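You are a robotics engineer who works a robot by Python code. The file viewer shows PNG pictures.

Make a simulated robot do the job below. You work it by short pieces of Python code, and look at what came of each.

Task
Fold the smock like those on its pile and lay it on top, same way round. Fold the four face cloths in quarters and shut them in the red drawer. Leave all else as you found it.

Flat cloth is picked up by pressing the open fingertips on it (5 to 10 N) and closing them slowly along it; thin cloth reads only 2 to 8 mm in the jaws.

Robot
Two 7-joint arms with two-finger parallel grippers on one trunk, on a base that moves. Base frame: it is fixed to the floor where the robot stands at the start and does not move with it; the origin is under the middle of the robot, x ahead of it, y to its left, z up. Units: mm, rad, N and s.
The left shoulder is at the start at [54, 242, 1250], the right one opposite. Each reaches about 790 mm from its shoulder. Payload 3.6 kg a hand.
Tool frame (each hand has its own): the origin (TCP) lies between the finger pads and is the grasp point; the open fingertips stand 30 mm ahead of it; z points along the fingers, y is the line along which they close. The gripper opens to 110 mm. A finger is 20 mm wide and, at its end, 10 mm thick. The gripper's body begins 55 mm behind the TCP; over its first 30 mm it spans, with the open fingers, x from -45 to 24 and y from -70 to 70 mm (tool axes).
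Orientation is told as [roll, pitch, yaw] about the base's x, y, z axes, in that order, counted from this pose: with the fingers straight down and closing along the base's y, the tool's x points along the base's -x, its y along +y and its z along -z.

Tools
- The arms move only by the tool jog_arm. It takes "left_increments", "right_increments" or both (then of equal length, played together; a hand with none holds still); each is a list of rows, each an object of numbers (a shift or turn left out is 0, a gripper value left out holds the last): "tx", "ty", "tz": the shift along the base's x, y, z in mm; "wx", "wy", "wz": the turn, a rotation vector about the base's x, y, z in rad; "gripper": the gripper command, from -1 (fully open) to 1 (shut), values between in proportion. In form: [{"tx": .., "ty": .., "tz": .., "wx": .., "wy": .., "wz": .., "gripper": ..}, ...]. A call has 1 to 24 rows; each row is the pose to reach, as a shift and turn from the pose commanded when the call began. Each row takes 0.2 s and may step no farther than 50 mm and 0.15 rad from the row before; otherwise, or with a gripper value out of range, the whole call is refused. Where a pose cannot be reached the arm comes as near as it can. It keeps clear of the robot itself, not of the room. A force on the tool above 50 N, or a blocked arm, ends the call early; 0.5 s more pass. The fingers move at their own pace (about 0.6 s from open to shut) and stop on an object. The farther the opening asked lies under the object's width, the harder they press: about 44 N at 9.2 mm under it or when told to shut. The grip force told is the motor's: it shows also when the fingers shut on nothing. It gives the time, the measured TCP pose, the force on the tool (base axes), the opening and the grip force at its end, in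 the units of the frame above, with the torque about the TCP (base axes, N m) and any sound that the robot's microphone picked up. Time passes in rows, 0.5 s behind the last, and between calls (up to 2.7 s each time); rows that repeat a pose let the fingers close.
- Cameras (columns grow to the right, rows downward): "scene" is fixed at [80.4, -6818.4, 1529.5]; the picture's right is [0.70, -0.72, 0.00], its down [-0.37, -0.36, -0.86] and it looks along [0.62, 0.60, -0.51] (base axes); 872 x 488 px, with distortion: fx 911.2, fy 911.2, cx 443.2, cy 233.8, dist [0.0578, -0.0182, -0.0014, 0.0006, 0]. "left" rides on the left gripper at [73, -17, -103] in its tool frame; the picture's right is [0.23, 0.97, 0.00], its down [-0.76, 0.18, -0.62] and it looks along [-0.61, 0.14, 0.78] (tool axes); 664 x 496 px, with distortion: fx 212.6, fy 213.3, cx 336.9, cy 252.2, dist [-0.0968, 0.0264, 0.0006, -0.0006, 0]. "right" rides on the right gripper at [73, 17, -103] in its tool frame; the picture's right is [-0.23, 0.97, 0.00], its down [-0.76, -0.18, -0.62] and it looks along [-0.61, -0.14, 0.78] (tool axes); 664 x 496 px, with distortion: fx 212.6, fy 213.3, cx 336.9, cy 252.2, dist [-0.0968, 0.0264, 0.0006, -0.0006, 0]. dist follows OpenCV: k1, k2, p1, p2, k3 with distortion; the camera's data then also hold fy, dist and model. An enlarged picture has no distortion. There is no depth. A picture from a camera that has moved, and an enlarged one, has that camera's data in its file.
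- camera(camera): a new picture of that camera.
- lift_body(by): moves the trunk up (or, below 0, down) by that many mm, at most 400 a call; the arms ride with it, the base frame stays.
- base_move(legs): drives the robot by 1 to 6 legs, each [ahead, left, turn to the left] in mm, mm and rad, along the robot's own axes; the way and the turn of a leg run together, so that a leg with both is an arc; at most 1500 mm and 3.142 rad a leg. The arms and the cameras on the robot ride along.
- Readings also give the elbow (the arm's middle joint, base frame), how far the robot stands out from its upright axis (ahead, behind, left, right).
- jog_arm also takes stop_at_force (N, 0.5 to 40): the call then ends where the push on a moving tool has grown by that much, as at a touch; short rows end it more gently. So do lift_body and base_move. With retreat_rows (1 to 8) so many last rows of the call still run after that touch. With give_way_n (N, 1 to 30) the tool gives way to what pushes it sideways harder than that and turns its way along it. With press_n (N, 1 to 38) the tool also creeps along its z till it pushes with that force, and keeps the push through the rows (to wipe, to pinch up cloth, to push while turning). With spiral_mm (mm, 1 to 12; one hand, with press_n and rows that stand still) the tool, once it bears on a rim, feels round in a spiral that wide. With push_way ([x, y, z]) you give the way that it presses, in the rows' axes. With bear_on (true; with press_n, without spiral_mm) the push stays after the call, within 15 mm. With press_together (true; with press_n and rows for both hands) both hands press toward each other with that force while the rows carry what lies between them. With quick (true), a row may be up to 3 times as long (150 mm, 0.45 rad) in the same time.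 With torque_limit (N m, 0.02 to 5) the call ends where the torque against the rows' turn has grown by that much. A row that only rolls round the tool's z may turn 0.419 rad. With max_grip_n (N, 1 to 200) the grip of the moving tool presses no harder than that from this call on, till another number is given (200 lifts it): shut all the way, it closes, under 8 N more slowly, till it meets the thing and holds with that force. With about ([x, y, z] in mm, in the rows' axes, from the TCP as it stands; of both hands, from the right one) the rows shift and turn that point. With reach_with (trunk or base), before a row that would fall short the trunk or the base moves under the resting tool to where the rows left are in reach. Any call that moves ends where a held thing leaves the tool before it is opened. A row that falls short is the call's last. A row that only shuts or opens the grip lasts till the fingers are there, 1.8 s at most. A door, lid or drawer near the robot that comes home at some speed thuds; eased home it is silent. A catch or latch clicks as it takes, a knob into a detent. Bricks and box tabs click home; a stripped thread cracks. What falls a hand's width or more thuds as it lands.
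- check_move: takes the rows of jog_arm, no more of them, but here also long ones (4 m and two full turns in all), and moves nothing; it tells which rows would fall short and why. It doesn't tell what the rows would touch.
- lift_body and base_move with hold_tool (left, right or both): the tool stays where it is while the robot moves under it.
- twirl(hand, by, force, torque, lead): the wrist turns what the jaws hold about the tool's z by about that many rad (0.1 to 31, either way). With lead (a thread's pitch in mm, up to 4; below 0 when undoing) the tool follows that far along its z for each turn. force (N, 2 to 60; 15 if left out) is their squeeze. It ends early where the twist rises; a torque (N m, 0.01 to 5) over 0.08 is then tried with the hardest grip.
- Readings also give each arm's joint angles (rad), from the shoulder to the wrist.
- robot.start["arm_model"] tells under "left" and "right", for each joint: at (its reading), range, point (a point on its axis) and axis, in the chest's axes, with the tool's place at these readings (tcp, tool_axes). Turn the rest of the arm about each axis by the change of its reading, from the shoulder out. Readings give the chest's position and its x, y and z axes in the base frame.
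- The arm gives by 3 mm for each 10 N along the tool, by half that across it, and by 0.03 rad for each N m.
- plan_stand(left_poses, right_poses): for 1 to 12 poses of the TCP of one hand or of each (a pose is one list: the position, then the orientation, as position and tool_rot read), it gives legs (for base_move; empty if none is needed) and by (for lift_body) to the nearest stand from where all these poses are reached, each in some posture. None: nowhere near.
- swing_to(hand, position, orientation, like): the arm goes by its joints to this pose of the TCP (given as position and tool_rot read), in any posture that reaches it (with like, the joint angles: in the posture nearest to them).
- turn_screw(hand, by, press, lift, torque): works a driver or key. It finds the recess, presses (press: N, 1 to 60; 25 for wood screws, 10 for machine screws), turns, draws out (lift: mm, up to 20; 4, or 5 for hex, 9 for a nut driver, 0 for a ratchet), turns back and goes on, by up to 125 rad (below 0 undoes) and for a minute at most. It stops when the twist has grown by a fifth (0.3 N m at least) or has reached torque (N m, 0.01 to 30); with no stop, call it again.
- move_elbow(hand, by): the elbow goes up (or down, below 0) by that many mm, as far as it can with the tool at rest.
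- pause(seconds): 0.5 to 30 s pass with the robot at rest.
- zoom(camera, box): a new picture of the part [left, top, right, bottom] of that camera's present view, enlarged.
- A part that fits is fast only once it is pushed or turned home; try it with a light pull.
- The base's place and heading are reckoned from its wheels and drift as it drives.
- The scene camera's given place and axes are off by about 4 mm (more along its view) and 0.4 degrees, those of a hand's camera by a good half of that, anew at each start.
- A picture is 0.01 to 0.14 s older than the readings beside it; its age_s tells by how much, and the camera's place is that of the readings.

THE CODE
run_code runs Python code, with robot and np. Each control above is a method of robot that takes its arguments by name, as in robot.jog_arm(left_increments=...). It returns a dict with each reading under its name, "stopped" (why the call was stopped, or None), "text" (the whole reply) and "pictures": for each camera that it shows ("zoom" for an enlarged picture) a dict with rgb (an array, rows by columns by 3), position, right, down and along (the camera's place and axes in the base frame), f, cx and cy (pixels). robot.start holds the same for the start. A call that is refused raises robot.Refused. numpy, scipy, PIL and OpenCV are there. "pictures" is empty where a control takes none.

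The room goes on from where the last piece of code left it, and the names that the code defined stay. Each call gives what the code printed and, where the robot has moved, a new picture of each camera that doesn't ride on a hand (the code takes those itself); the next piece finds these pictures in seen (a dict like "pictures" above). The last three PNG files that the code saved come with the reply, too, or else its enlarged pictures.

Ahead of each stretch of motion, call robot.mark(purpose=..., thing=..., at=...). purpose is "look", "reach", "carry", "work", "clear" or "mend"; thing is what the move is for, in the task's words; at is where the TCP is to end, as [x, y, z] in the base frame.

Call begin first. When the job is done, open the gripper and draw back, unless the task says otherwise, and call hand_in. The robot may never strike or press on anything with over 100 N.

Request:
begin()

```text
The code runs in /workdir/runs/start0.
t: 0.0
left_position: [524.5, 216.3, 847.1]
left_tool_rot: [-0.007, 0.007, -0.003]
left_force: [0.0, 0.0, 0.0]
left_wrist_torque: [0.0, 0.0, 0.0]
left_width: 110.2
left_gripper_force: 0.1
left_joint angles: [0.885, 0.456, -0.913, 1.274, 1.473, -1.906, 1.194]
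left_elbow: [273.0, 358.0, 1058.0]
right_position: [522.4, -223.9, 914.3]
right_tool_rot: [0.0, 0.003, -0.002]
right_force: [0.0, 0.0, 0.0]
right_wrist_torque: [0.0, 0.0, 0.0]
right_width: 110.2
right_gripper_force: 0.1
right_joint angles: [1.712, 0.565, -2.136, 1.436, -1.782, 1.227, -2.655]
right_elbow: [331.0, -388.0, 1247.2]
trunk travel left (down, up): [-365.0, 398.0]
robot x, y, heading: [-4.9, 2.1, -0.001]
stands out: [580.0, 270.0, 440.0, 470.0]
chest position: [35.0, 0.1, 1251.5]
chest axes: [[0.9954, 0.0, -0.096], [0.0, 1.0, 0.0], [0.096, 0.0, 0.9954]]
at 0 s; pictures: scene
```

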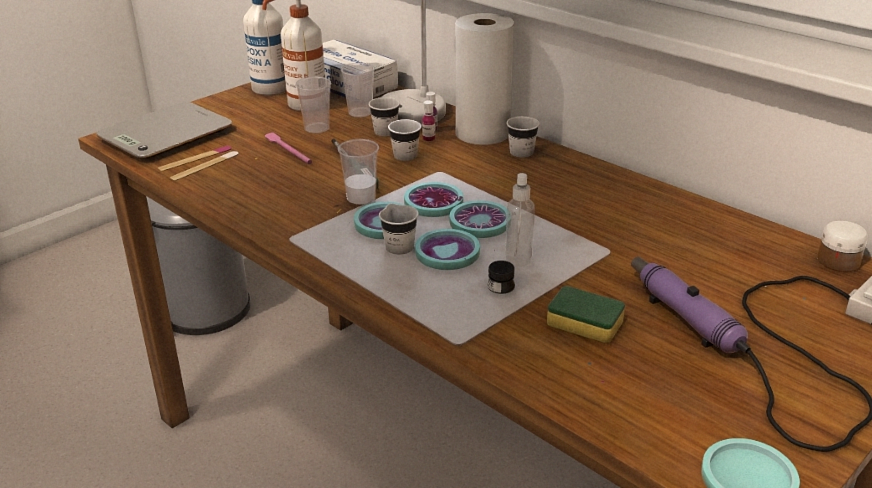

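```python
from PIL import Image
import cv2, json
print({k:v for k,v in robot.start.items() if k not in('pictures','text')})
def save(p,name):
    Image.fromarray(p['rgb']).save(name)
for c in ('left','right'):
    r=robot.camera(camera=c)
    p=r['pictures'][c]
    save(p,f'{c}.png')
    print({k:v for k,v in p.items() if k!='rgb'})
```

```text
{'stopped': None, 't': 0.0, 'left_position': [524.5, 216.3, 847.1], 'left_tool_rot': [-0.007, 0.007, -0.003], 'left_force': [0.0, 0.0, 0.0], 'left_wrist_torque': [0.0, 0.0, 0.0], 'left_width': 110.2, 'left_gripper_force': 0.1, 'left_joint angles': [0.885, 0.456, -0.913, 1.274, 1.473, -1.906, 1.194], 'left_elbow': [273.0, 358.0, 1058.0], 'right_position': [522.4, -223.9, 914.3], 'right_tool_rot': [0.0, 0.003, -0.002], 'right_force': [0.0, 0.0, 0.0], 'right_wrist_torque': [0.0, 0.0, 0.0], 'right_width': 110.2, 'right_gripper_force': 0.1, 'right_joint angles': [1.712, 0.565, -2.136, 1.436, -1.782, 1.227, -2.655], 'right_elbow': [331.0, -388.0, 1247.2], 'trunk travel left (down, up)': [-365.0, 398.0], 'robot x, y, heading': [-4.9, 2.1, -0.001], 'stands out': [580.0, 270.0, 440.0, 470.0], 'chest position': [35.0, 0.1, 1251.5], 'chest axes': [[0.9954, 0.0, -0.096], [0.0, 1.0, 0.0], [0.096, 0.0, 0.9954]], 'arm_model': {'left': {'at': [0.88523, 0.45588, -0.91368, 1.27479, 1.47341, -1.90625, 1.19398], 'range': [[-1.15192, 2.96706], [-0.40143, 2.56563], [-2.56563, 2.56563], [0.03491, 2.51327], [-2.86234, 2.86234], [-2.86234, 2.86234], [-3.00197, 3.00197]], 'point': [[19.3, 173.7, 0.2], [19.3, 241.7, 0.2], [84.4, 282.9, -53.0], [255.3, 358.4, -169.7], [345.7, 325.9, -180.7], [508.4, 217.9, -165.8], [513.4, 217.5, -220.6]], 'axis': [[0.0, -1.0, 0.0], [0.6327, 0.0, 0.7744], [-0.6953, -0.4403, 0.5681], [-0.2926, -0.5485, -0.7833], [-0.8307, 0.5515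, -0.0758], [-0.8483, -0.312, 0.4279], [-0.09, 0.0074, 0.9959]], 'slides': [False, False, False, False, False, False, False], 'tcp': [525.5, 216.5, -355.0], 'tool_axes': [[-0.9959, 0.0037, -0.09], [0.0043, 1.0, -0.0071], [0.09, -0.0074, -0.9959]]}, 'right': {'at': [1.71269, 0.56566, -2.13611, 1.43606, -1.78198, 1.22784, -2.65482], 'range': [[-1.15192, 2.96706], [-0.40143, 2.56563], [-2.56563, 2.56563], [0.03491, 2.51327], [-2.86234, 2.86234], [-2.86234, 2.86234], [-3.00197, 3.00197]], 'point': [[19.3, -173.7, 0.2], [19.3, -241.7, 0.2], [97.5, -291.9, 11.4], [295.3, -388.1, 24.0], [375.6, -347.9, -11.8], [499.3, -223.7, -99.1], [504.4, -223.7, -153.8]], 'axis': [[0.0, -1.0, 0.0], [0.142, 0.0, -0.9899], [0.8357, -0.5359, 0.1199], [0.1643, 0.4523, 0.8766], [0.6315, 0.6344, -0.4457], [-0.3555, 0.766, -0.5356], [0.0929, -0.0002, -0.9957]], 'slides': [False, False, False, False, False, False, False], 'tcp': [516.9, -223.7, -288.2], 'tool_axes': [[-0.9957, 0.0017, -0.0929], [0.0017, 1.0, 0.0], [0.0929, -0.0002, -0.9957]]}}}
{'position': array([451. , 200.9, 949.9]), 'right': array([-0.2237,  0.9747, -0.0076]), 'down': array([0.7662, 0.1807, 0.6167]), 'along': array([ 0.6024,  0.1321, -0.7872]), 'f': 212.6, 'cx': 336.9, 'cy': 252.2, 'fy': 213.3, 'dist': array([-0.0968,  0.0264,  0.0006, -0.0006,  0.    ]), 'model': 'radial', 'age_s': 0.053}
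{'position': array([ 449.1, -207. , 1017.1]), 'right': array([ 0.2288,  0.9735, -0.0025]), 'down': array([ 0.7634, -0.1778,  0.6209]), 'along': array([ 0.6041, -0.1441, -0.7839]), 'f': 212.6, 'cx': 336.9, 'cy': 252.2, 'fy': 213.3, 'dist': array([-0.0968,  0.0264,  0.0006, -0.0006,  0.    ]), 'model': 'radial', 'age_s': 0.038}
at 0 s; pictures: left.png, right.png
```

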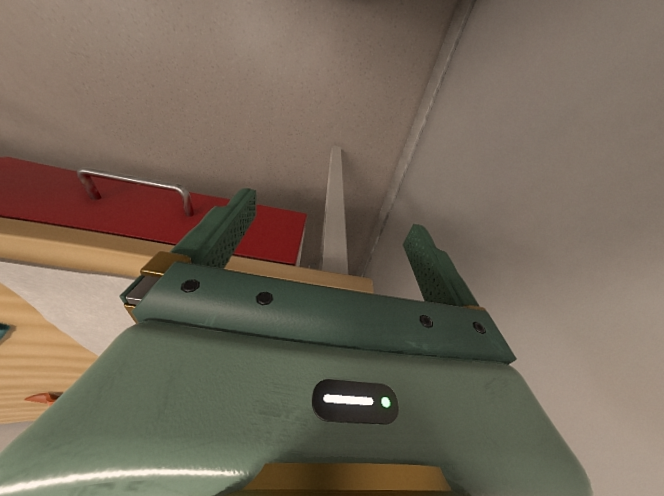

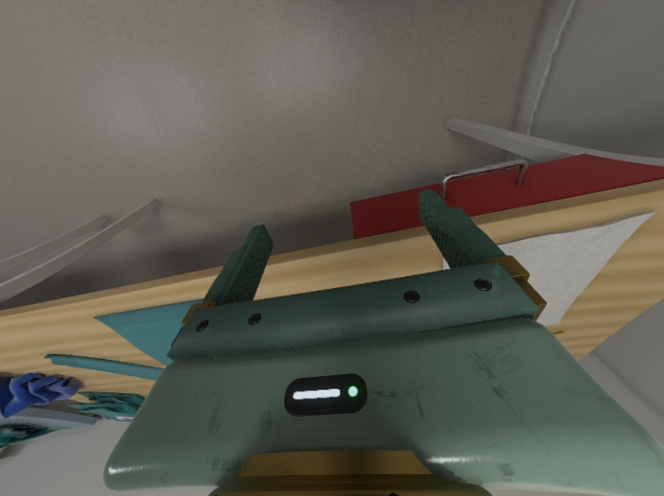

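```python
from scipy.spatial.transform import Rotation as Rot
np.set_printoptions(precision=1,suppress=True,linewidth=160)
PICS={}
def snap(c,name=None,show=True):
    p=robot.camera(camera=c)['pictures'][c]
    if name:
        PICS[name]=p
        if show: save(p,name+'.png')
    return p
def Kd(p):
    K=np.array([[p['f'],0,p['cx']],[0,p.get('fy',p['f']),p['cy']],[0,0,1.]])
    d=np.array(p.get('dist',np.zeros(5)),float) if p.get('dist') is not None else np.zeros(5)
    return K,d
def Rm(p):
    R=np.array([p['right'],p['down'],p['along']],float)
    u,s,vt=np.linalg.svd(R); return u@vt
def ray(p,uv):
    K,d=Kd(p)
    xy=cv2.undistortPointsIter(np.array([[uv]],float),K,d,None,None,(3,100,1e-9))[0,0]
    v=Rm(p).T@np.array([xy[0],xy[1],1.]); return v/np.linalg.norm(v)
def hit(p,uv,z):
    o=np.array(p['position'],float); v=ray(p,uv); return o+v*(z-o[2])/v[2]
def hitx(p,uv,x):
    o=np.array(p['position'],float); v=ray(p,uv); return o+v*(x-o[0])/v[0]
def tri(*obs):
    A=np.zeros((3,3));b=np.zeros(3);L=[]
    for p,uv in obs:
        o=np.array(p['position'],float);v=ray(p,uv);M=np.eye(3)-np.outer(v,v);A+=M;b+=M@o;L.append((o,M))
    X=np.linalg.solve(A,b)
    return X,[round(float(np.linalg.norm(M@(X-o))),1) for o,M in L]
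def proj(p,P):
    P=np.asarray(P,float); sh=P.shape[:-1]
    c=(P.reshape(-1,3)-np.array(p['position'],float))@Rm(p).T
    K,d=Kd(p)
    z=np.where(c[:,2]>1e-3,c[:,2],np.nan)
    x=c[:,0]/z;y=c[:,1]/z;r2=x*x+y*y
    k=1+d[0]*r2+d[1]*r2*r2+d[4]*r2**3
    xd=x*k+2*d[2]*x*y+d[3]*(r2+2*x*x); yd=y*k+d[2]*(r2+2*y*y)+2*d[3]*x*y
    return np.stack([K[0,0]*xd+K[0,2],K[1,1]*yd+K[1,2]],-1).reshape(sh+(2,))
def big(p,name,s=2,rot=False):
    im=cv2.resize(p['rgb'],None,fx=s,fy=s,interpolation=cv2.INTER_CUBIC)
    if rot: im=im[::-1,::-1]
    Image.fromarray(np.ascontiguousarray(im)).save(name)
L0=snap('left','L0',False);R0=snap('right','R0',False)
for n,a,b in [('handle foot +y',(190,213),(521,183)),('handle foot -y',(98,197),(446,199)),('drawer low +y',(306,212),(583,154)),('leg foot',(337,148),(450,122))]:
    print(n,tri((L0,a),(R0,b)))
big(L0,'a.png',2,True);big(R0,'b.png',2,True)
```

```text
handle foot +y (array([613.6,  41.7, 714.5]), [1.2, 1.2])
handle foot -y (array([615.4, -74.4, 715.8]), [2.0, 2.0])
drawer low +y (array([615.7, 186.2, 650.8]), [2.1, 2.1])
leg foot (array([646. , 237.5,   4.1]), [5.9, 5.9])
at 0 s; pictures: a.png, b.png
```

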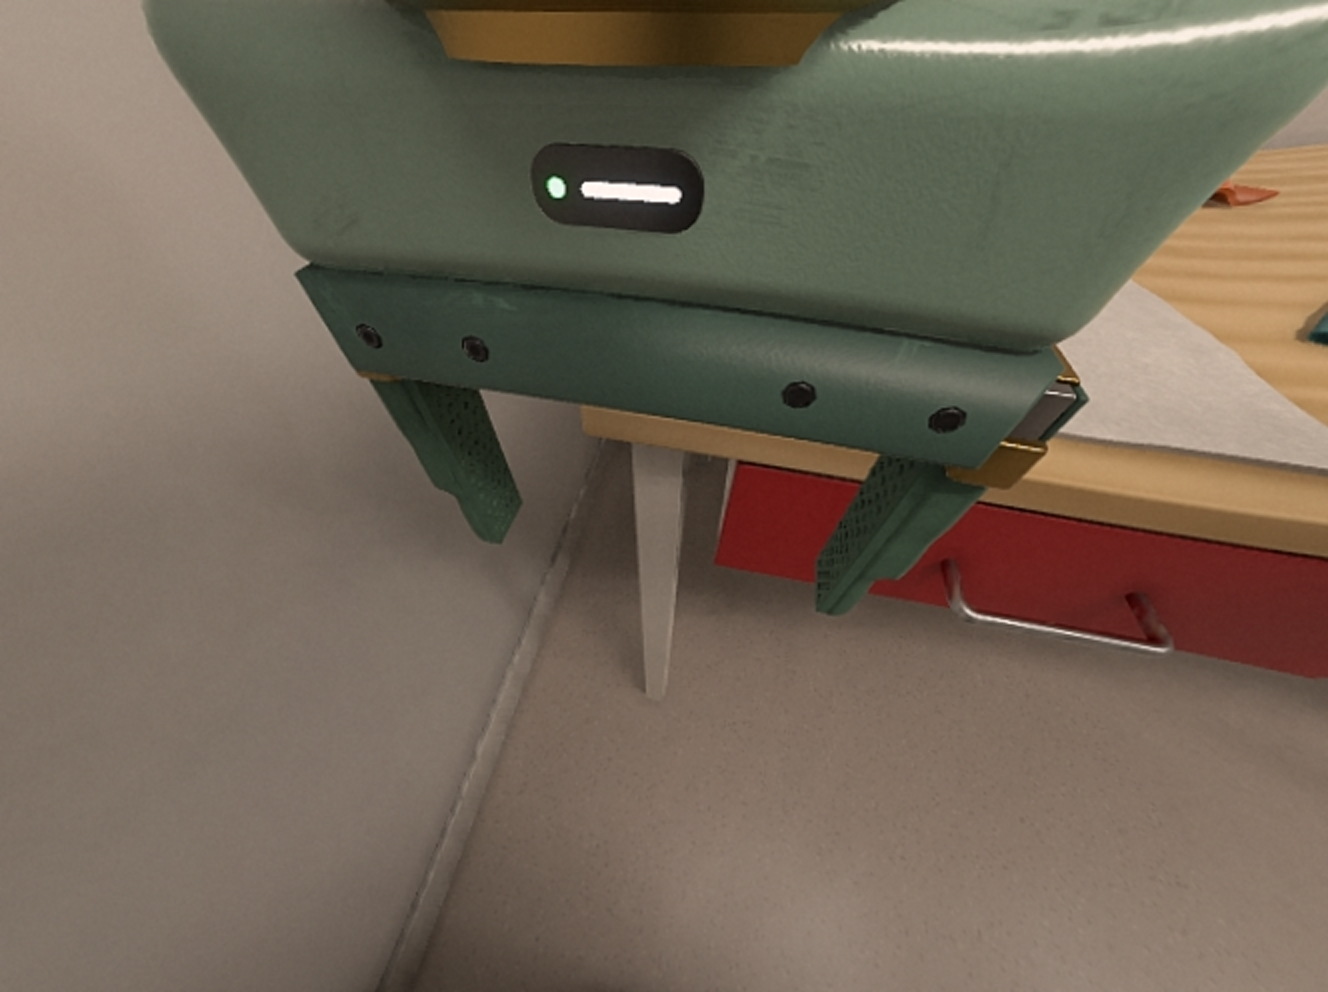

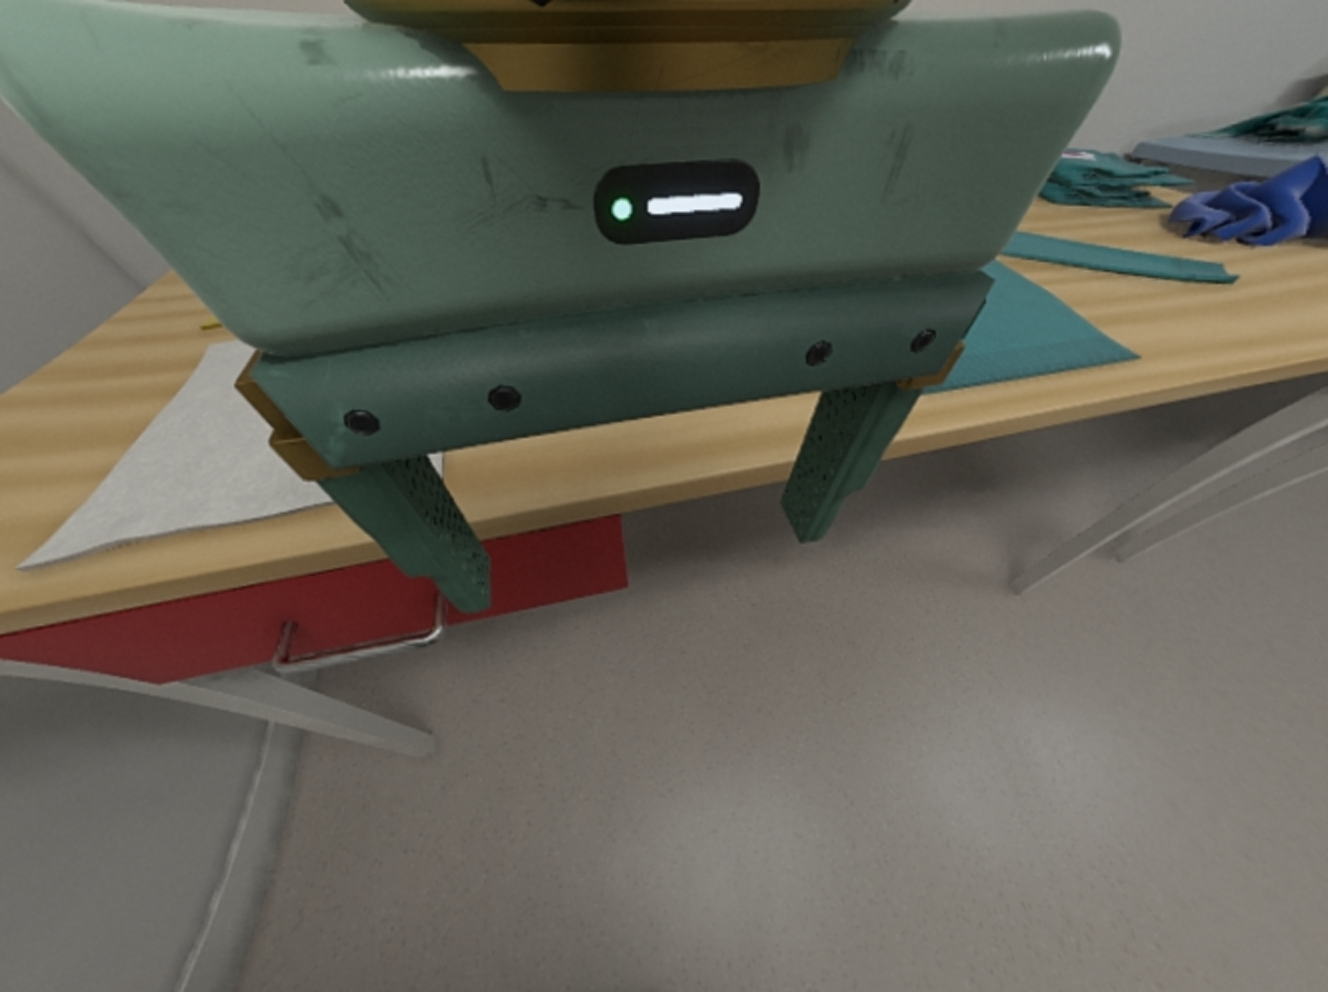

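```python
print('wall base',hit(L0,(455,3),0),hit(L0,(410,120),0),hit(L0,(372,245),0),hit(R0,(560,3),0),hit(R0,(520,110),0))
print('cloth corner',[ (z,hit(R0,(654,212),z)) for z in (790,800,810)])
print('table corner',[ (z,hit(L0,(373,292),z)) for z in (790,800,810)])
print('legs right',hit(R0,(156,200),0),hit(R0,(105,217),0))
def R_of(rpy):
    return Rot.from_euler('xyz',rpy)
ST={}
def upd(r):
    for k,v in r.items():
        if k not in('pictures','text'): ST[k]=v
    return r
upd(robot.start)
def pos(h): return np.array(ST[h+'_position'],float)
def rot(h): return R_of(ST[h+'_tool_rot'])
def row(d,w=(0,0,0),g=None):
    r=dict(tx=float(d[0]),ty=float(d[1]),tz=float(d[2]),wx=float(w[0]),wy=float(w[1]),wz=float(w[2]))
    if g is not None: r['gripper']=float(np.clip(g,-1,1))
    return r
for h,t in (('left',[680,80,1250]),('right',[680,-420,1250])):
    for pit in (-0.35,-0.6):
        r=robot.check_move(**{h+'_increments':[row(np.array(t)-pos(h),(0,pit,0))]})
        print(h,pit,r['text'])
```

```text
wall base [139.7 498.4   0. ] [469.5 493.1   0. ] [1084.1  538.2    0. ] [387.8 556.    0. ] [664.2 534.9   0. ]
cloth corner [(790, array([651.6, 155.6, 790. ])), (800, array([642.7, 139.7, 800. ])), (810, array([633.8, 123.7, 810. ]))]
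table corner [(790, array([619.3, 279.9, 790. ])), (800, array([608.8, 275. , 800. ])), (810, array([598.2, 270.1, 810. ]))]
legs right [  660.  -1265.2     0. ] [  669.7 -1652.7     0. ]
left -0.35 left hand would fall short: row 1 (row 1: the arm is stretched; short by 12.0 mm and 0.0 rad; no clear posture reaches the last pose from here; it does with the base 100.0 mm ahead and 0.0 to the left; it does with the tool turned by [0.0, -0.524, 0.0] rad about the base axes; with reach_with the robot looks for a place from which the rows are in reach)
left -0.6 every row is in reach
right -0.35 right hand would fall short: row 1 (row 1: joint 7 at its end (1 is at the shoulder); short by 229.0 mm and 0.192 rad; no clear posture reaches the last pose from here; it does with the base 100.0 mm ahead and 0.0 to the left; it does with the tool turned by [0.0, -0.524, 0.0] rad about the base axes; with reach_with the robot looks for a place from which the rows are in reach)
right -0.6 right hand would fall short: row 1 (row 1: joint 7 at its end (1 is at the shoulder); short by 149.0 mm and 0.209 rad; another posture of the arm reaches the last pose; with reach_with the robot looks for a place from which the rows are in reach)
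at 0 s; pictures: scene
```

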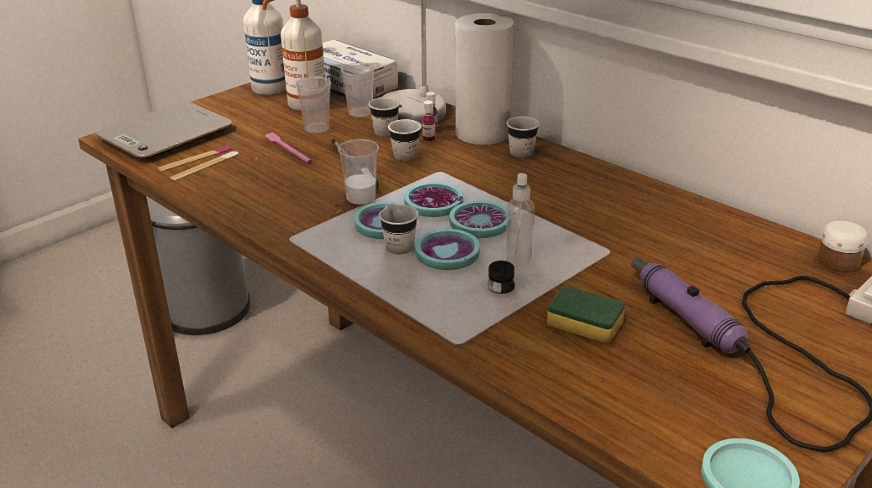

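```python
AM=robot.start['arm_model']
from scipy.optimize import least_squares
R0tool=np.diag([-1.,1,-1])
def fk_chest(h,q):
    m=AM[h];R=np.eye(3);t=np.zeros(3);pts=[]
    for i in range(7):
        a=np.array(m['axis'][i]);a=a/np.linalg.norm(a);p=np.array(m['point'][i])
        pts.append(R@p+t)
        Ri=Rot.from_rotvec(a*(q[i]-m['at'][i])).as_matrix()
        t=R@(p-Ri@p)+t;R=R@Ri
    return R@np.array(m['tcp'])+t,R@np.array(m['tool_axes']).T,np.array(pts)
def chest(): return np.array(ST['chest position'],float),np.array(ST['chest axes'],float).T
def fk(h,q,ch=None):
    c,C=ch or chest();p,R,pts=fk_chest(h,q)
    return C@p+c,C@R,pts@C.T+c
for h in('left','right'):
    p,R,pts=fk(h,ST[h+'_joint angles']);print(p,np.round(R,2).tolist(),pts)
for t in ([600,-260,1200],[620,-230,1230],[560,-300,1200]):
  for w in ((0,-0.6,0),(0,-0.6,-0.3),(0,-0.6,0.3)):
    r=robot.check_move(right_increments=[row(np.array(t)-pos('right'),w)])
    print(t,w,r['text'][:150])
print(robot.plan_stand(left_poses=[[900,0,830,0,0,0],[640,100,830,0,0,0]],right_poses=[[900,-150,830,0,0,0]])['text'])
print(robot.plan_stand(left_poses=[[1150,-400,830,0,0,0],[640,-400,830,0,0,0]],right_poses=[[1150,-700,830,0,0,0],[640,-700,830,0,0,0]])['text'])
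```

```text
[524.1 216.9 847.6] [[-1.0, 0.0, -0.01], [0.0, 1.0, -0.01], [0.01, -0.01, -1.0]] [[  54.2  173.8 1249.8]
 [  54.2  241.8 1249.8]
 [ 113.9  283.  1190.6]
 [ 272.8  358.5 1058. ]
 [ 361.7  326.1 1038.4]
 [ 525.2  218.3 1037.5]
 [ 525.   217.9  982.5]]
[ 521.8 -223.2  914.7] [[-1.0, 0.0, -0.0], [0.0, 1.0, 0.0], [0.0, 0.0, -1.0]] [[  54.2 -173.6 1249.8]
 [  54.2 -241.6 1249.8]
 [ 133.2 -291.7 1253.4]
 [ 331.3 -387.8 1246.9]
 [ 407.8 -347.6 1203.5]
 [ 522.4 -223.3 1104.6]
 [ 522.2 -223.3 1049.7]]
[600, -260, 1200] (0, -0.6, 0) every row is in reach
[600, -260, 1200] (0, -0.6, -0.3) every row is in reach
[600, -260, 1200] (0, -0.6, 0.3) every row is in reach
[620, -230, 1230] (0, -0.6, 0) every row is in reach
[620, -230, 1230] (0, -0.6, -0.3) every row is in reach
[620, -230, 1230] (0, -0.6, 0.3) every row is in reach
[560, -300, 1200] (0, -0.6, 0) every row is in reach
[560, -300, 1200] (0, -0.6, -0.3) every row is in reach
[560, -300, 1200] (0, -0.6, 0.3) every row is in reach
legs: [[450.0, -75.0, 0.0]]
by: 0.0
legs: None
by: None
at 0 s; pictures: scene
```

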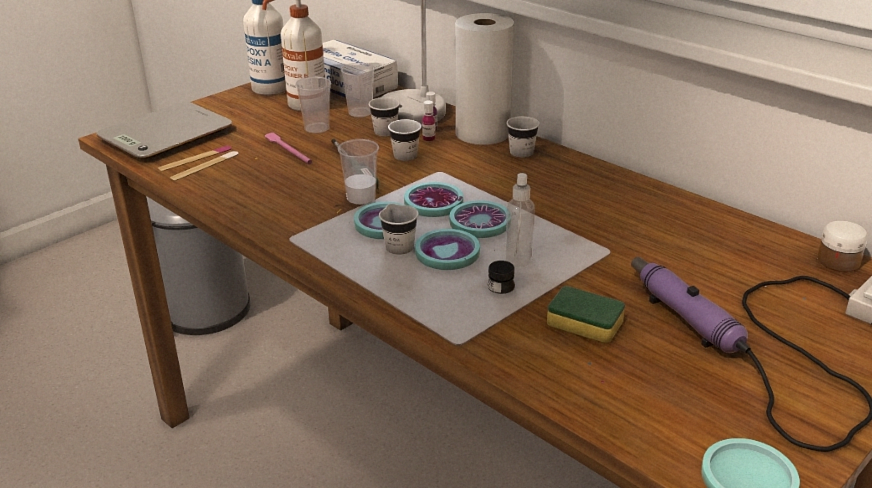

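```python
from scipy.spatial.transform import Slerp
def g_of(w): return 1-2*w/110.
GR={'left':-1.,'right':-1.}
def brief(r):
    s=f"t={r.get('t')} stopped={r.get('stopped')}"
    for h in('left','right'):
        if h+'_position' in r:
            s+=f"\n {h}: p={r[h+'_position']} rot={r[h+'_tool_rot']} F={r[h+'_force']} w={r[h+'_width']} gf={r[h+'_gripper_force']} q={r.get(h+'_joint angles')} el={r.get(h+'_elbow')}"
    s+=f"\n base={r.get('robot x, y, heading')} chest={r.get('chest position')} ax={r.get('chest axes')[0] if r.get('chest axes') else None} out={r.get('stands out')}"
    for k in r:
        if 'sound' in k or 'hear' in k: s+=f"\n {k}: {r[k]}"
    print(s)
def asrot(o):
    return o if isinstance(o,Rot) else R_of(o)
def plan(paths,step=45.,astep=0.13,start=None):
    """paths: {hand:[(p,rot|None,g|None),...]} equal lengths; returns absolute samples"""
    n=len(next(iter(paths.values())))
    cur={h:((start or {}).get(h) or (pos(h),rot(h),GR[h])) for h in paths}
    out={h:[] for h in paths}
    for i in range(n):
        tg={};k=1
        for h in paths:
            w=list(paths[h][i])+[None]*3
            p=cur[h][0] if w[0] is None else np.array(w[0],float)
            R=cur[h][1] if w[1] is None else asrot(w[1])
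            g=cur[h][2] if w[2] is None else w[2]
            tg[h]=(p,R,g)
            st=w[3] or step
            k=max(k,int(np.ceil(np.linalg.norm(p-cur[h][0])/st-1e-6)),int(np.ceil((R*cur[h][1].inv()).magnitude()/astep-1e-6)))
        for h in paths:
            p0,R0_,g0=cur[h];p,R,g=tg[h];dv=(R*R0_.inv()).as_rotvec()
            for j in range(1,k+1):
                s=j/k;out[h].append((p0+(p-p0)*s,Rot.from_rotvec(dv*s)*R0_,g if abs(g-g0)<1e-9 else g0+(g-g0)*s))
            cur[h]=tg[h]
    return out
def rows_of(h,S,p0=None,R0_=None):
    p0=pos(h) if p0 is None else p0;R0_=rot(h) if R0_ is None else R0_
    return [row(p-p0,(R*R0_.inv()).as_rotvec(),g) for p,R,g in S]
def play(out,quiet=False,**kw):
    n=len(next(iter(out.values())));nc=int(np.ceil(n/24));b=np.linspace(0,n,nc+1).round().astype(int)
    base={h:(pos(h),rot(h)) for h in out}
    for a,e in zip(b[:-1],b[1:]):
        args={h+'_increments':rows_of(h,out[h][a:e],*base[h]) for h in out}
        r=upd(robot.jog_arm(**args,**kw))
        for h in out: GR[h]=out[h][e-1][2]; base[h]=out[h][e-1][:2]
        if r['stopped']: break
    if not quiet or r['stopped']: brief(r)
    return r
def go(step=45.,astep=0.13,quiet=False,left=None,right=None,**kw):
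    paths={h:v for h,v in(('left',left),('right',right)) if v}
    return play(plan(paths,step,astep),quiet,**kw)
def chk(left=None,right=None):
    paths={h:v for h,v in(('left',left),('right',right)) if v}
    args={}
    for h,v in paths.items():
        S=[];p,R=pos(h),rot(h)
        for w in v:
            w=list(w)+[None]*3
            p=p if w[0] is None else np.array(w[0],float);R=R if w[1] is None else asrot(w[1]);S.append((p,R,None))
        args[h+'_increments']=rows_of(h,S)
    t=robot.check_move(**args)['text'];print(t);return t
Lp=[([530,200,980],(0,-0.2,0)),([640,90,1200],(0,-0.55,-0.1))]
Rp=[([540,-235,1030],(0,-0.25,-0.1)),([610,-270,1220],(0,-0.58,-0.3))]
t=chk(left=Lp,right=Rp)
if 'fall short' not in t:
    robot.mark(purpose='look',thing='table with smock, pile and face cloths',at=[610,-270,1220])
    r=go(left=Lp,right=Rp)
    print(r['text'])
    L1=snap('left','L1',False);R1=snap('right','R1',False)
    big(L1,'a.png',2,True);big(R1,'b.png',2,True)
```

```text
every row is in reach
t=3.0 stopped=None
 left: p=[639.1, 90.1, 1200.5] rot=[0.002, -0.551, -0.103] F=[-0.4, 0.1, 0.2] w=110.2 gf=0.1 q=[1.506, 0.192, -0.874, 1.272, 1.513, -2.131, 1.395] el=[364.0, 279.1, 1218.0]
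 right: p=[609.7, -270.2, 1220.8] rot=[-0.003, -0.579, -0.3] F=[1.3, -0.2, -0.1] w=110.2 gf=0.1 q=[2.286, 0.653, -2.093, 1.529, -2.025, 1.442, -2.41] el=[277.0, -411.0, 1390.0]
 base=[-4.9, 2.1, -0.001] chest=[35.3, -0.2, 1250.8] ax=[0.9953, 0.0, -0.0966] out=[670.0, 270.0, 360.0, 490.0]
t: 3.0
left_position: [639.1, 90.1, 1200.5]
left_tool_rot: [0.002, -0.551, -0.103]
left_force: [-0.4, 0.1, 0.2]
left_wrist_torque: [-0.01, -0.03, 0.0]
left_width: 110.2
left_gripper_force: 0.1
left_joint angles: [1.506, 0.192, -0.874, 1.272, 1.513, -2.131, 1.395]
left_elbow: [364.0, 279.1, 1218.0]
right_position: [609.7, -270.2, 1220.8]
right_tool_rot: [-0.003, -0.579, -0.3]
right_force: [1.3, -0.2, -0.1]
right_wrist_torque: [0.01, 0.12, -0.02]
right_width: 110.2
right_gripper_force: 0.1
right_joint angles: [2.286, 0.653, -2.093, 1.529, -2.025, 1.442, -2.41]
right_elbow: [277.0, -411.0, 1390.0]
left joints allow a turn about the tool's z of: [4.363, -1.571]
right joints allow a turn about the tool's z of: [5.76, -0.698]
trunk travel left (down, up): [-365.0, 398.0]
robot x, y, heading: [-4.9, 2.1, -0.001]
stands out: [670.0, 270.0, 360.0, 490.0]
chest position: [35.3, -0.2, 1250.8]
chest axes: [[0.9953, 0.0, -0.0966], [0.0, 1.0, 0.0001], [0.0966, -0.0001, 0.9953]]
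at 3 s; pictures: scene, a.png, b.png
```

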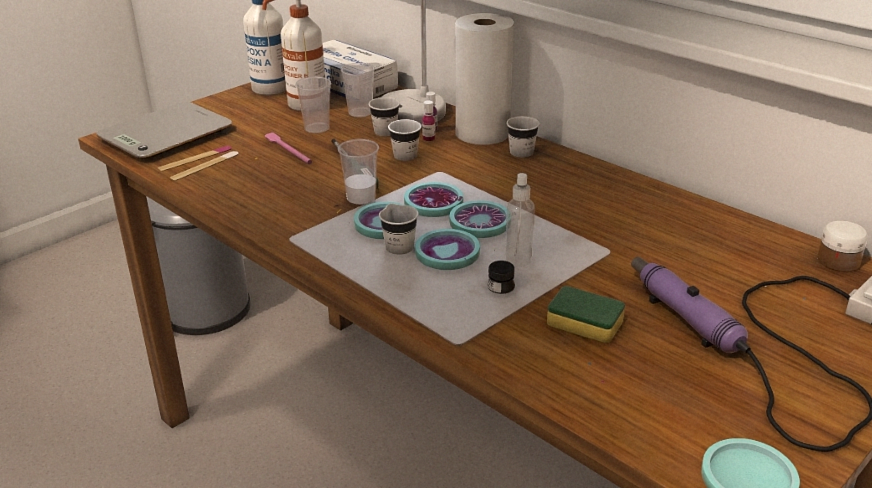

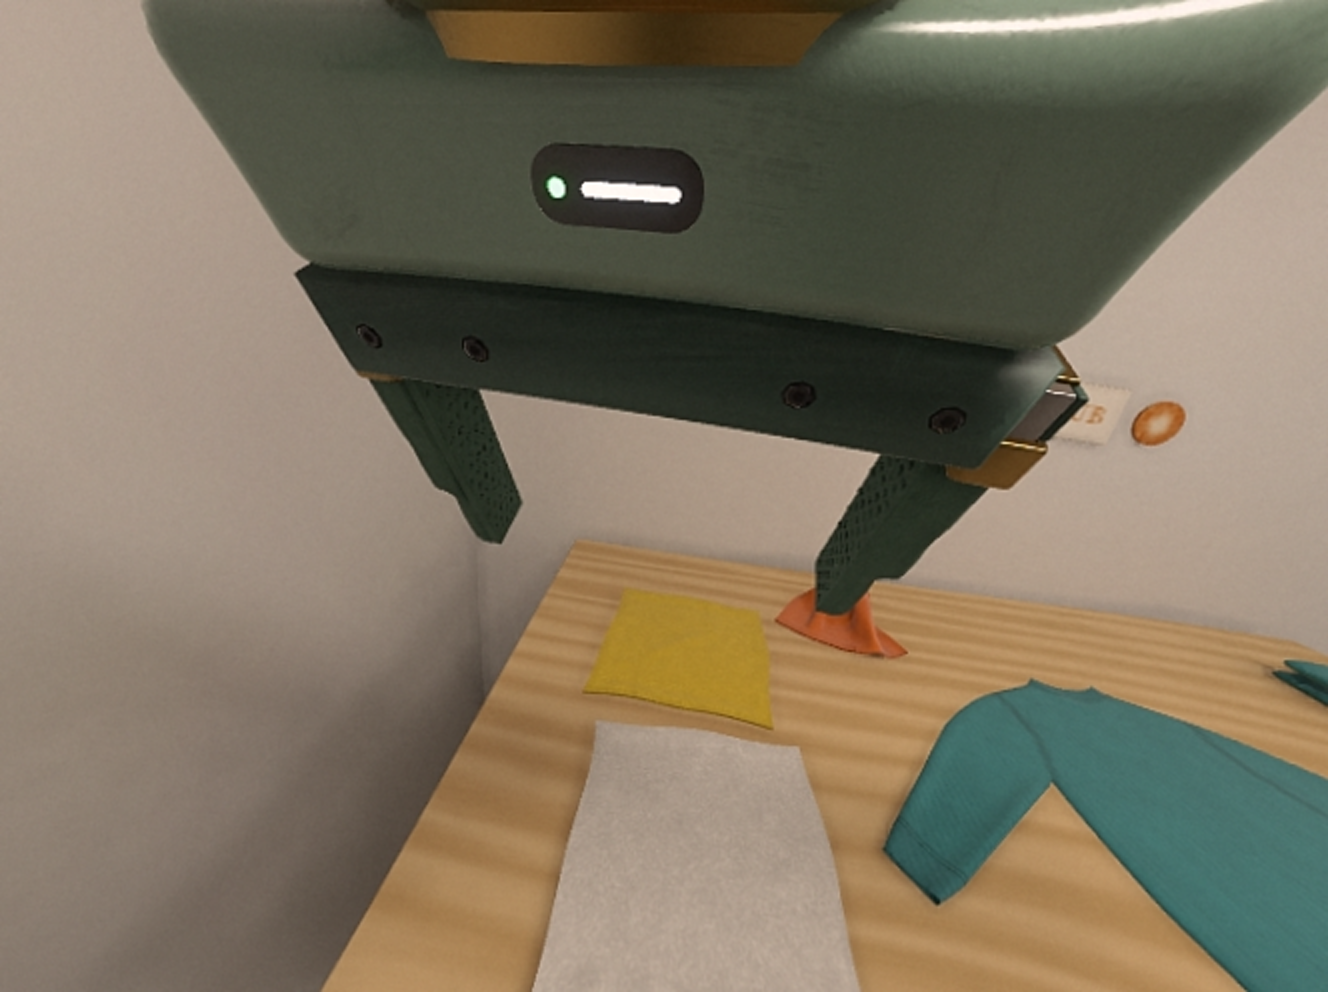

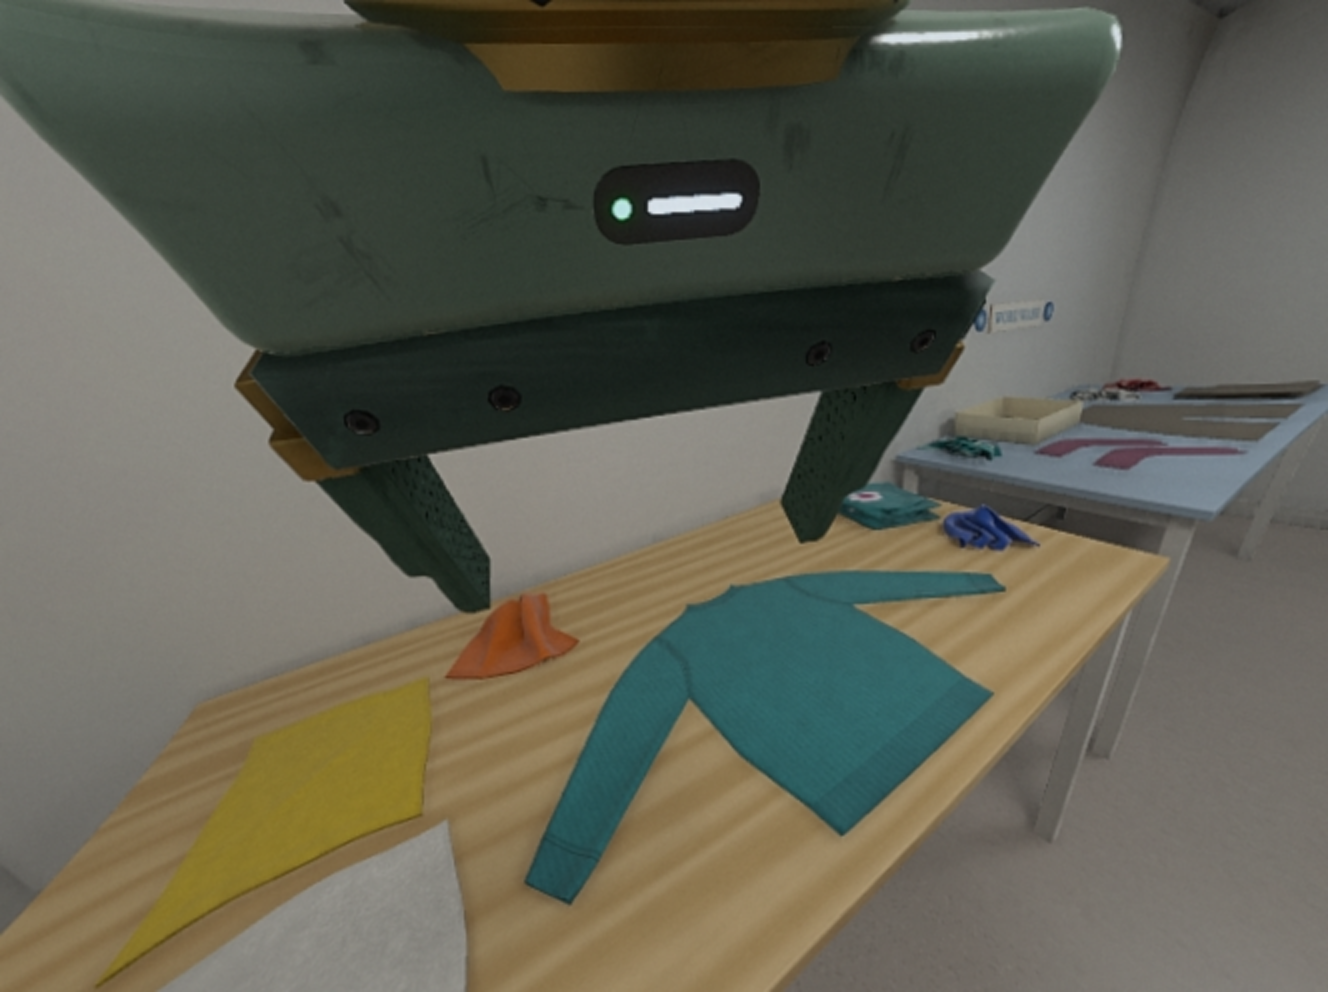

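```python
def U(x,y): # from 2x rotated picture to raw pixel
    return ((1327-x)/2-0.25,(991-y)/2-0.25)
for n,a,b in [('yellow near right',(772,727),(421,816)),('yellow near left',(584,692),(97,985)),('yellow far left',(625,591),(253,739)),('yellow far right',(759,611),(429,678)),('white far right',(799,746),(446,821)),('cuff a',(885,851),(527,881)),('cuff b',(938,904),(571,903)),('armpit',(1052,783),(690,698)),('table far left',(577,541),(198,704)),('orange l',(775,620),(446,676)),('orange r',(907,652),(579,641)),('neck',(1031,680),(688,605))]:
    print(n,tri((L1,U(*a)),(R1,U(*b))))
def ortho(p,x0,x1,y0,y1,z,res=1.5,name=None,grid=100,gain=1.0):
    xs=np.arange(x1,x0,-res);ys=np.arange(y1,y0,-res)
    X,Y=np.meshgrid(xs,ys,indexing='ij');P=np.stack([X,Y,np.full_like(X,z)],-1).astype(float)
    uv=np.nan_to_num(proj(p,P),nan=-1e4).clip(-1e4,1e4).astype(np.float32)
    im=cv2.remap(p['rgb'],uv[...,0],uv[...,1],cv2.INTER_CUBIC)
    im=np.clip(im*float(gain),0,255).astype(np.uint8)
    if name: 
        o=draw_grid(im,x0,x1,y0,y1,res,grid);Image.fromarray(o).save(name)
    return im
def draw_grid(im,x0,x1,y0,y1,res,grid):
    o=im.copy()
    if grid:
        ov=o.copy()
        for x in np.arange(np.ceil(x0/grid)*grid,x1,grid):
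            r=int(round((x1-x)/res));cv2.line(ov,(0,r),(o.shape[1],r),(255,255,255),1)
        for y in np.arange(np.ceil(y0/grid)*grid,y1,grid):
            c=int(round((y1-y)/res));cv2.line(ov,(c,0),(c,o.shape[0]),(255,255,255),1)
        o=cv2.addWeighted(o,0.75,ov,0.25,0)
        for x in np.arange(np.ceil(x0/grid)*grid,x1,grid):
            r=int(round((x1-x)/res));cv2.putText(o,str(int(x)),(2,r-2),0,0.42,(255,255,0),1,cv2.LINE_AA)
        for y in np.arange(np.ceil(y0/grid)*grid,y1,grid):
            c=int(round((y1-y)/res));cv2.putText(o,str(int(y)),(c+2,12),0,0.42,(255,255,0),1,cv2.LINE_AA)
    return o
def zoom(c,box,name=None,rot=True,gain=1.0):
    p=robot.zoom(camera=c,box=[int(b) for b in box])['pictures']['zoom']
    if name:
        PICS[name]=p;im=np.clip(p['rgb']*float(gain),0,255).astype(np.uint8)
        Image.fromarray(np.ascontiguousarray(im[::-1,::-1] if rot else im)).save(name+'.png')
    return p
ortho(R1,550,1450,-1450,400,800,1.4,'a.png',gain=1.4)
z=zoom('right',[175,210,265,270],'zpile',gain=1.5);print(z['rgb'].shape,{k:v for k,v in z.items() if k!='rgb'})
z=zoom('right',[120,195,210,255],'zblue',gain=1.5)
```

```text
yellow near right (array([913.1, -82.1, 810.1]), [0.6, 0.6])
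yellow near left (array([924.7, 158.9, 809. ]), [2.3, 2.3])
yellow far left (array([1155.5,  140.9,  815.6]), [4.3, 4.3])
yellow far right (array([1155.4,  -97.8,  811.2]), [0.1, 0.1])
white far right (array([ 886.4, -109.2,  815.8]), [1.1, 1.1])
cuff a (array([ 784.7, -174.8,  810.7]), [3.1, 3.1])
cuff b (array([ 746.5, -206.2,  811.4]), [2.7, 2.7])
armpit (array([ 886.2, -422.7,  811.6]), [2.5, 2.5])
table far left (array([1330.2,  272.9,  801.9]), [3.8, 3.8])
orange l (array([1140.3, -124.1,  810.8]), [2.3, 2.3])
orange r (array([1091.1, -335.4,  816.3]), [0.7, 0.7])
neck (array([1068.1, -535.9,  812. ]), [2.1, 2.1])
(498, 664, 3) {'position': array([ 501.8, -219.5, 1266.2]), 'right': array([0.5, 0.9, 0.1]), 'down': array([ 0.2, -0.3,  0.9]), 'along': array([ 0.9, -0.4, -0.3]), 'f': 1437.2, 'cx': 1155.1, 'cy': 336.4, 'age_s': 0.031}
at 3 s; pictures: a.png, zpile.png, zblue.png
```

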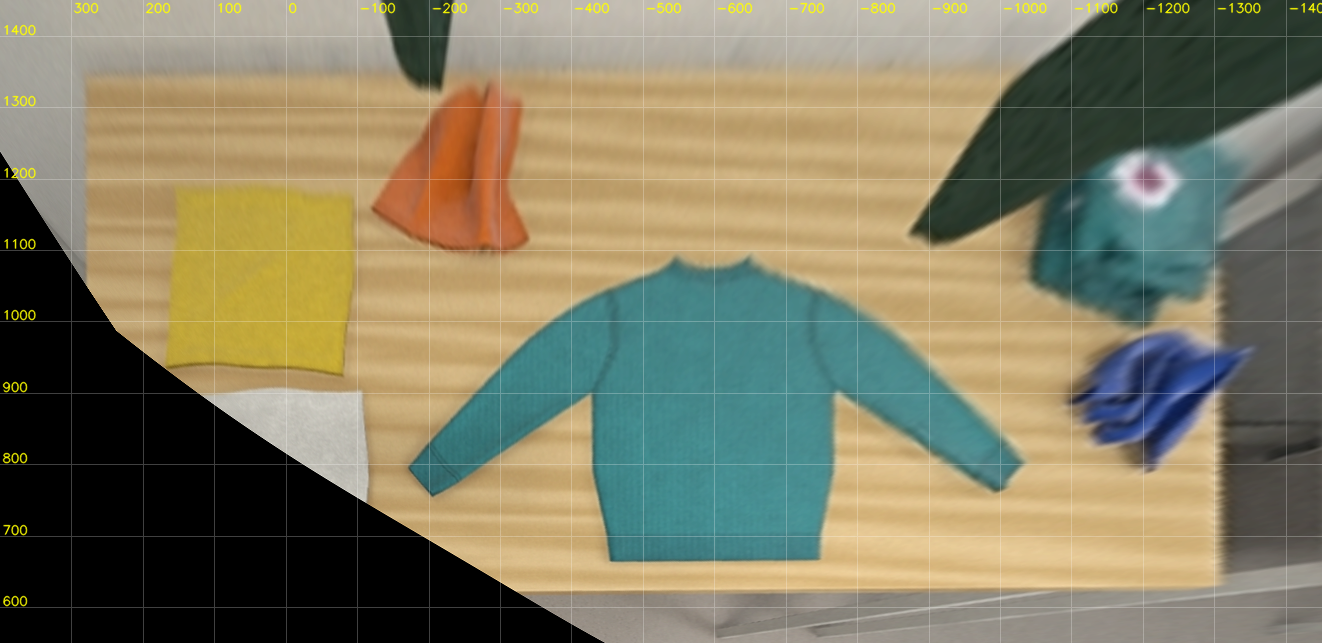

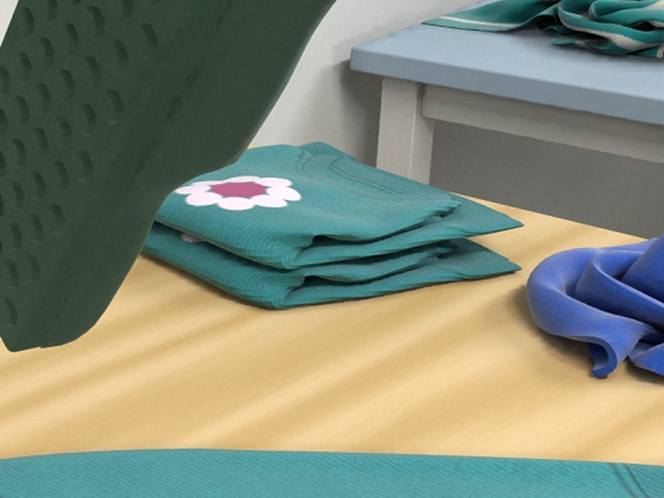

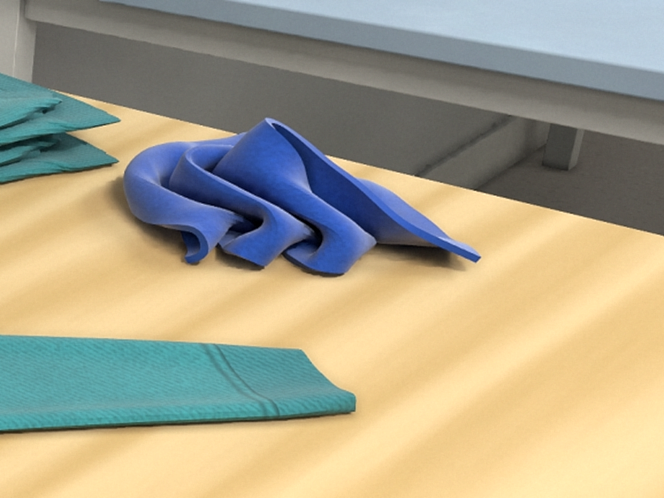

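```python
import time
def tiles(c,box=(0,0,664,496),tw=166):
    th=tw*3//4;out=[]
    l,t,r,b=box
    nx=max(1,int(np.ceil((r-l-tw)/(tw*0.85)))+1);ny=max(1,int(np.ceil((b-t-th)/(th*0.85)))+1)
    for x in np.linspace(l,max(l,r-tw),nx):
        for y in np.linspace(t,max(t,b-th),ny):
            x0=min(max(0,x),664-tw);y0=min(max(0,y),496-th)
            out.append(robot.zoom(camera=c,box=[int(x0),int(y0),int(x0)+tw,int(y0)+th])['pictures']['zoom'])
    return out
def mosaic_pts(T,P):
    acc=np.zeros(P.shape[:2]+(3,));W=np.zeros(P.shape[:2])
    for p in T:
        uv=np.nan_to_num(proj(p,P),nan=-1e4).clip(-1e4,1e4).astype(np.float32)
        h,w=p['rgb'].shape[:2]
        wt=np.clip(np.minimum(np.minimum(uv[...,0],w-1-uv[...,0]),np.minimum(uv[...,1],h-1-uv[...,1])),0,None)
        if wt.max()<=0: continue
        if p['f']<300: wt=wt*1e-4
        im=cv2.remap(p['rgb'],uv[...,0],uv[...,1],cv2.INTER_LINEAR)
        acc+=im*wt[...,None];W+=wt
    return acc/np.maximum(W,1e-9)[...,None]
def top(T,x0,x1,y0,y1,z,res=1.0,name=None,grid=50,gain=1.0):
    xs=np.arange(x1,x0,-res);ys=np.arange(y1,y0,-res)
    X,Y=np.meshgrid(xs,ys,indexing='ij');P=np.stack([X,Y,np.full_like(X,z)],-1).astype(float)
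    im=np.clip(mosaic_pts(T,P)*gain,0,255).astype(np.uint8)
    if name: Image.fromarray(draw_grid(im,x0,x1,y0,y1,res,grid)).save(name)
    return im
def shoot(c,x0,x1,y0,y1,z,key=None,tw=166):
    p=snap(c)
    xs=np.linspace(x0,x1,9);ys=np.linspace(y0,y1,9)
    P=np.array([[x,y,zz] for x in xs for y in ys for zz in (z,z+40)]);uv=proj(p,P);uv=uv[~np.isnan(uv[:,0])]
    l,t=np.clip(uv.min(0)-4,0,[664,496]);r,b=np.clip(uv.max(0)+4,0,[664,496])
    T=[p]+tiles(c,(l,t,r,b),tw)
    if key: PICS[key]=T
    return T
t0=time.time()
TR1=shoot('right',600,1350,-1320,300,808,'TR1');TL1=shoot('left',600,1350,-700,300,808,'TL1')
print(len(TR1),len(TL1),time.time()-t0)
top(TR1,600,1350,-1350,-100,810,1.0,'a.png',100,1.4)
top(TL1,600,1350,-700,300,810,1.0,'b.png',100,1.1)
print(robot.camera(camera='left')['text'])
```

```text
16 13 15.799485206604004
taken
at 3 s; pictures: a.png, b.png
```

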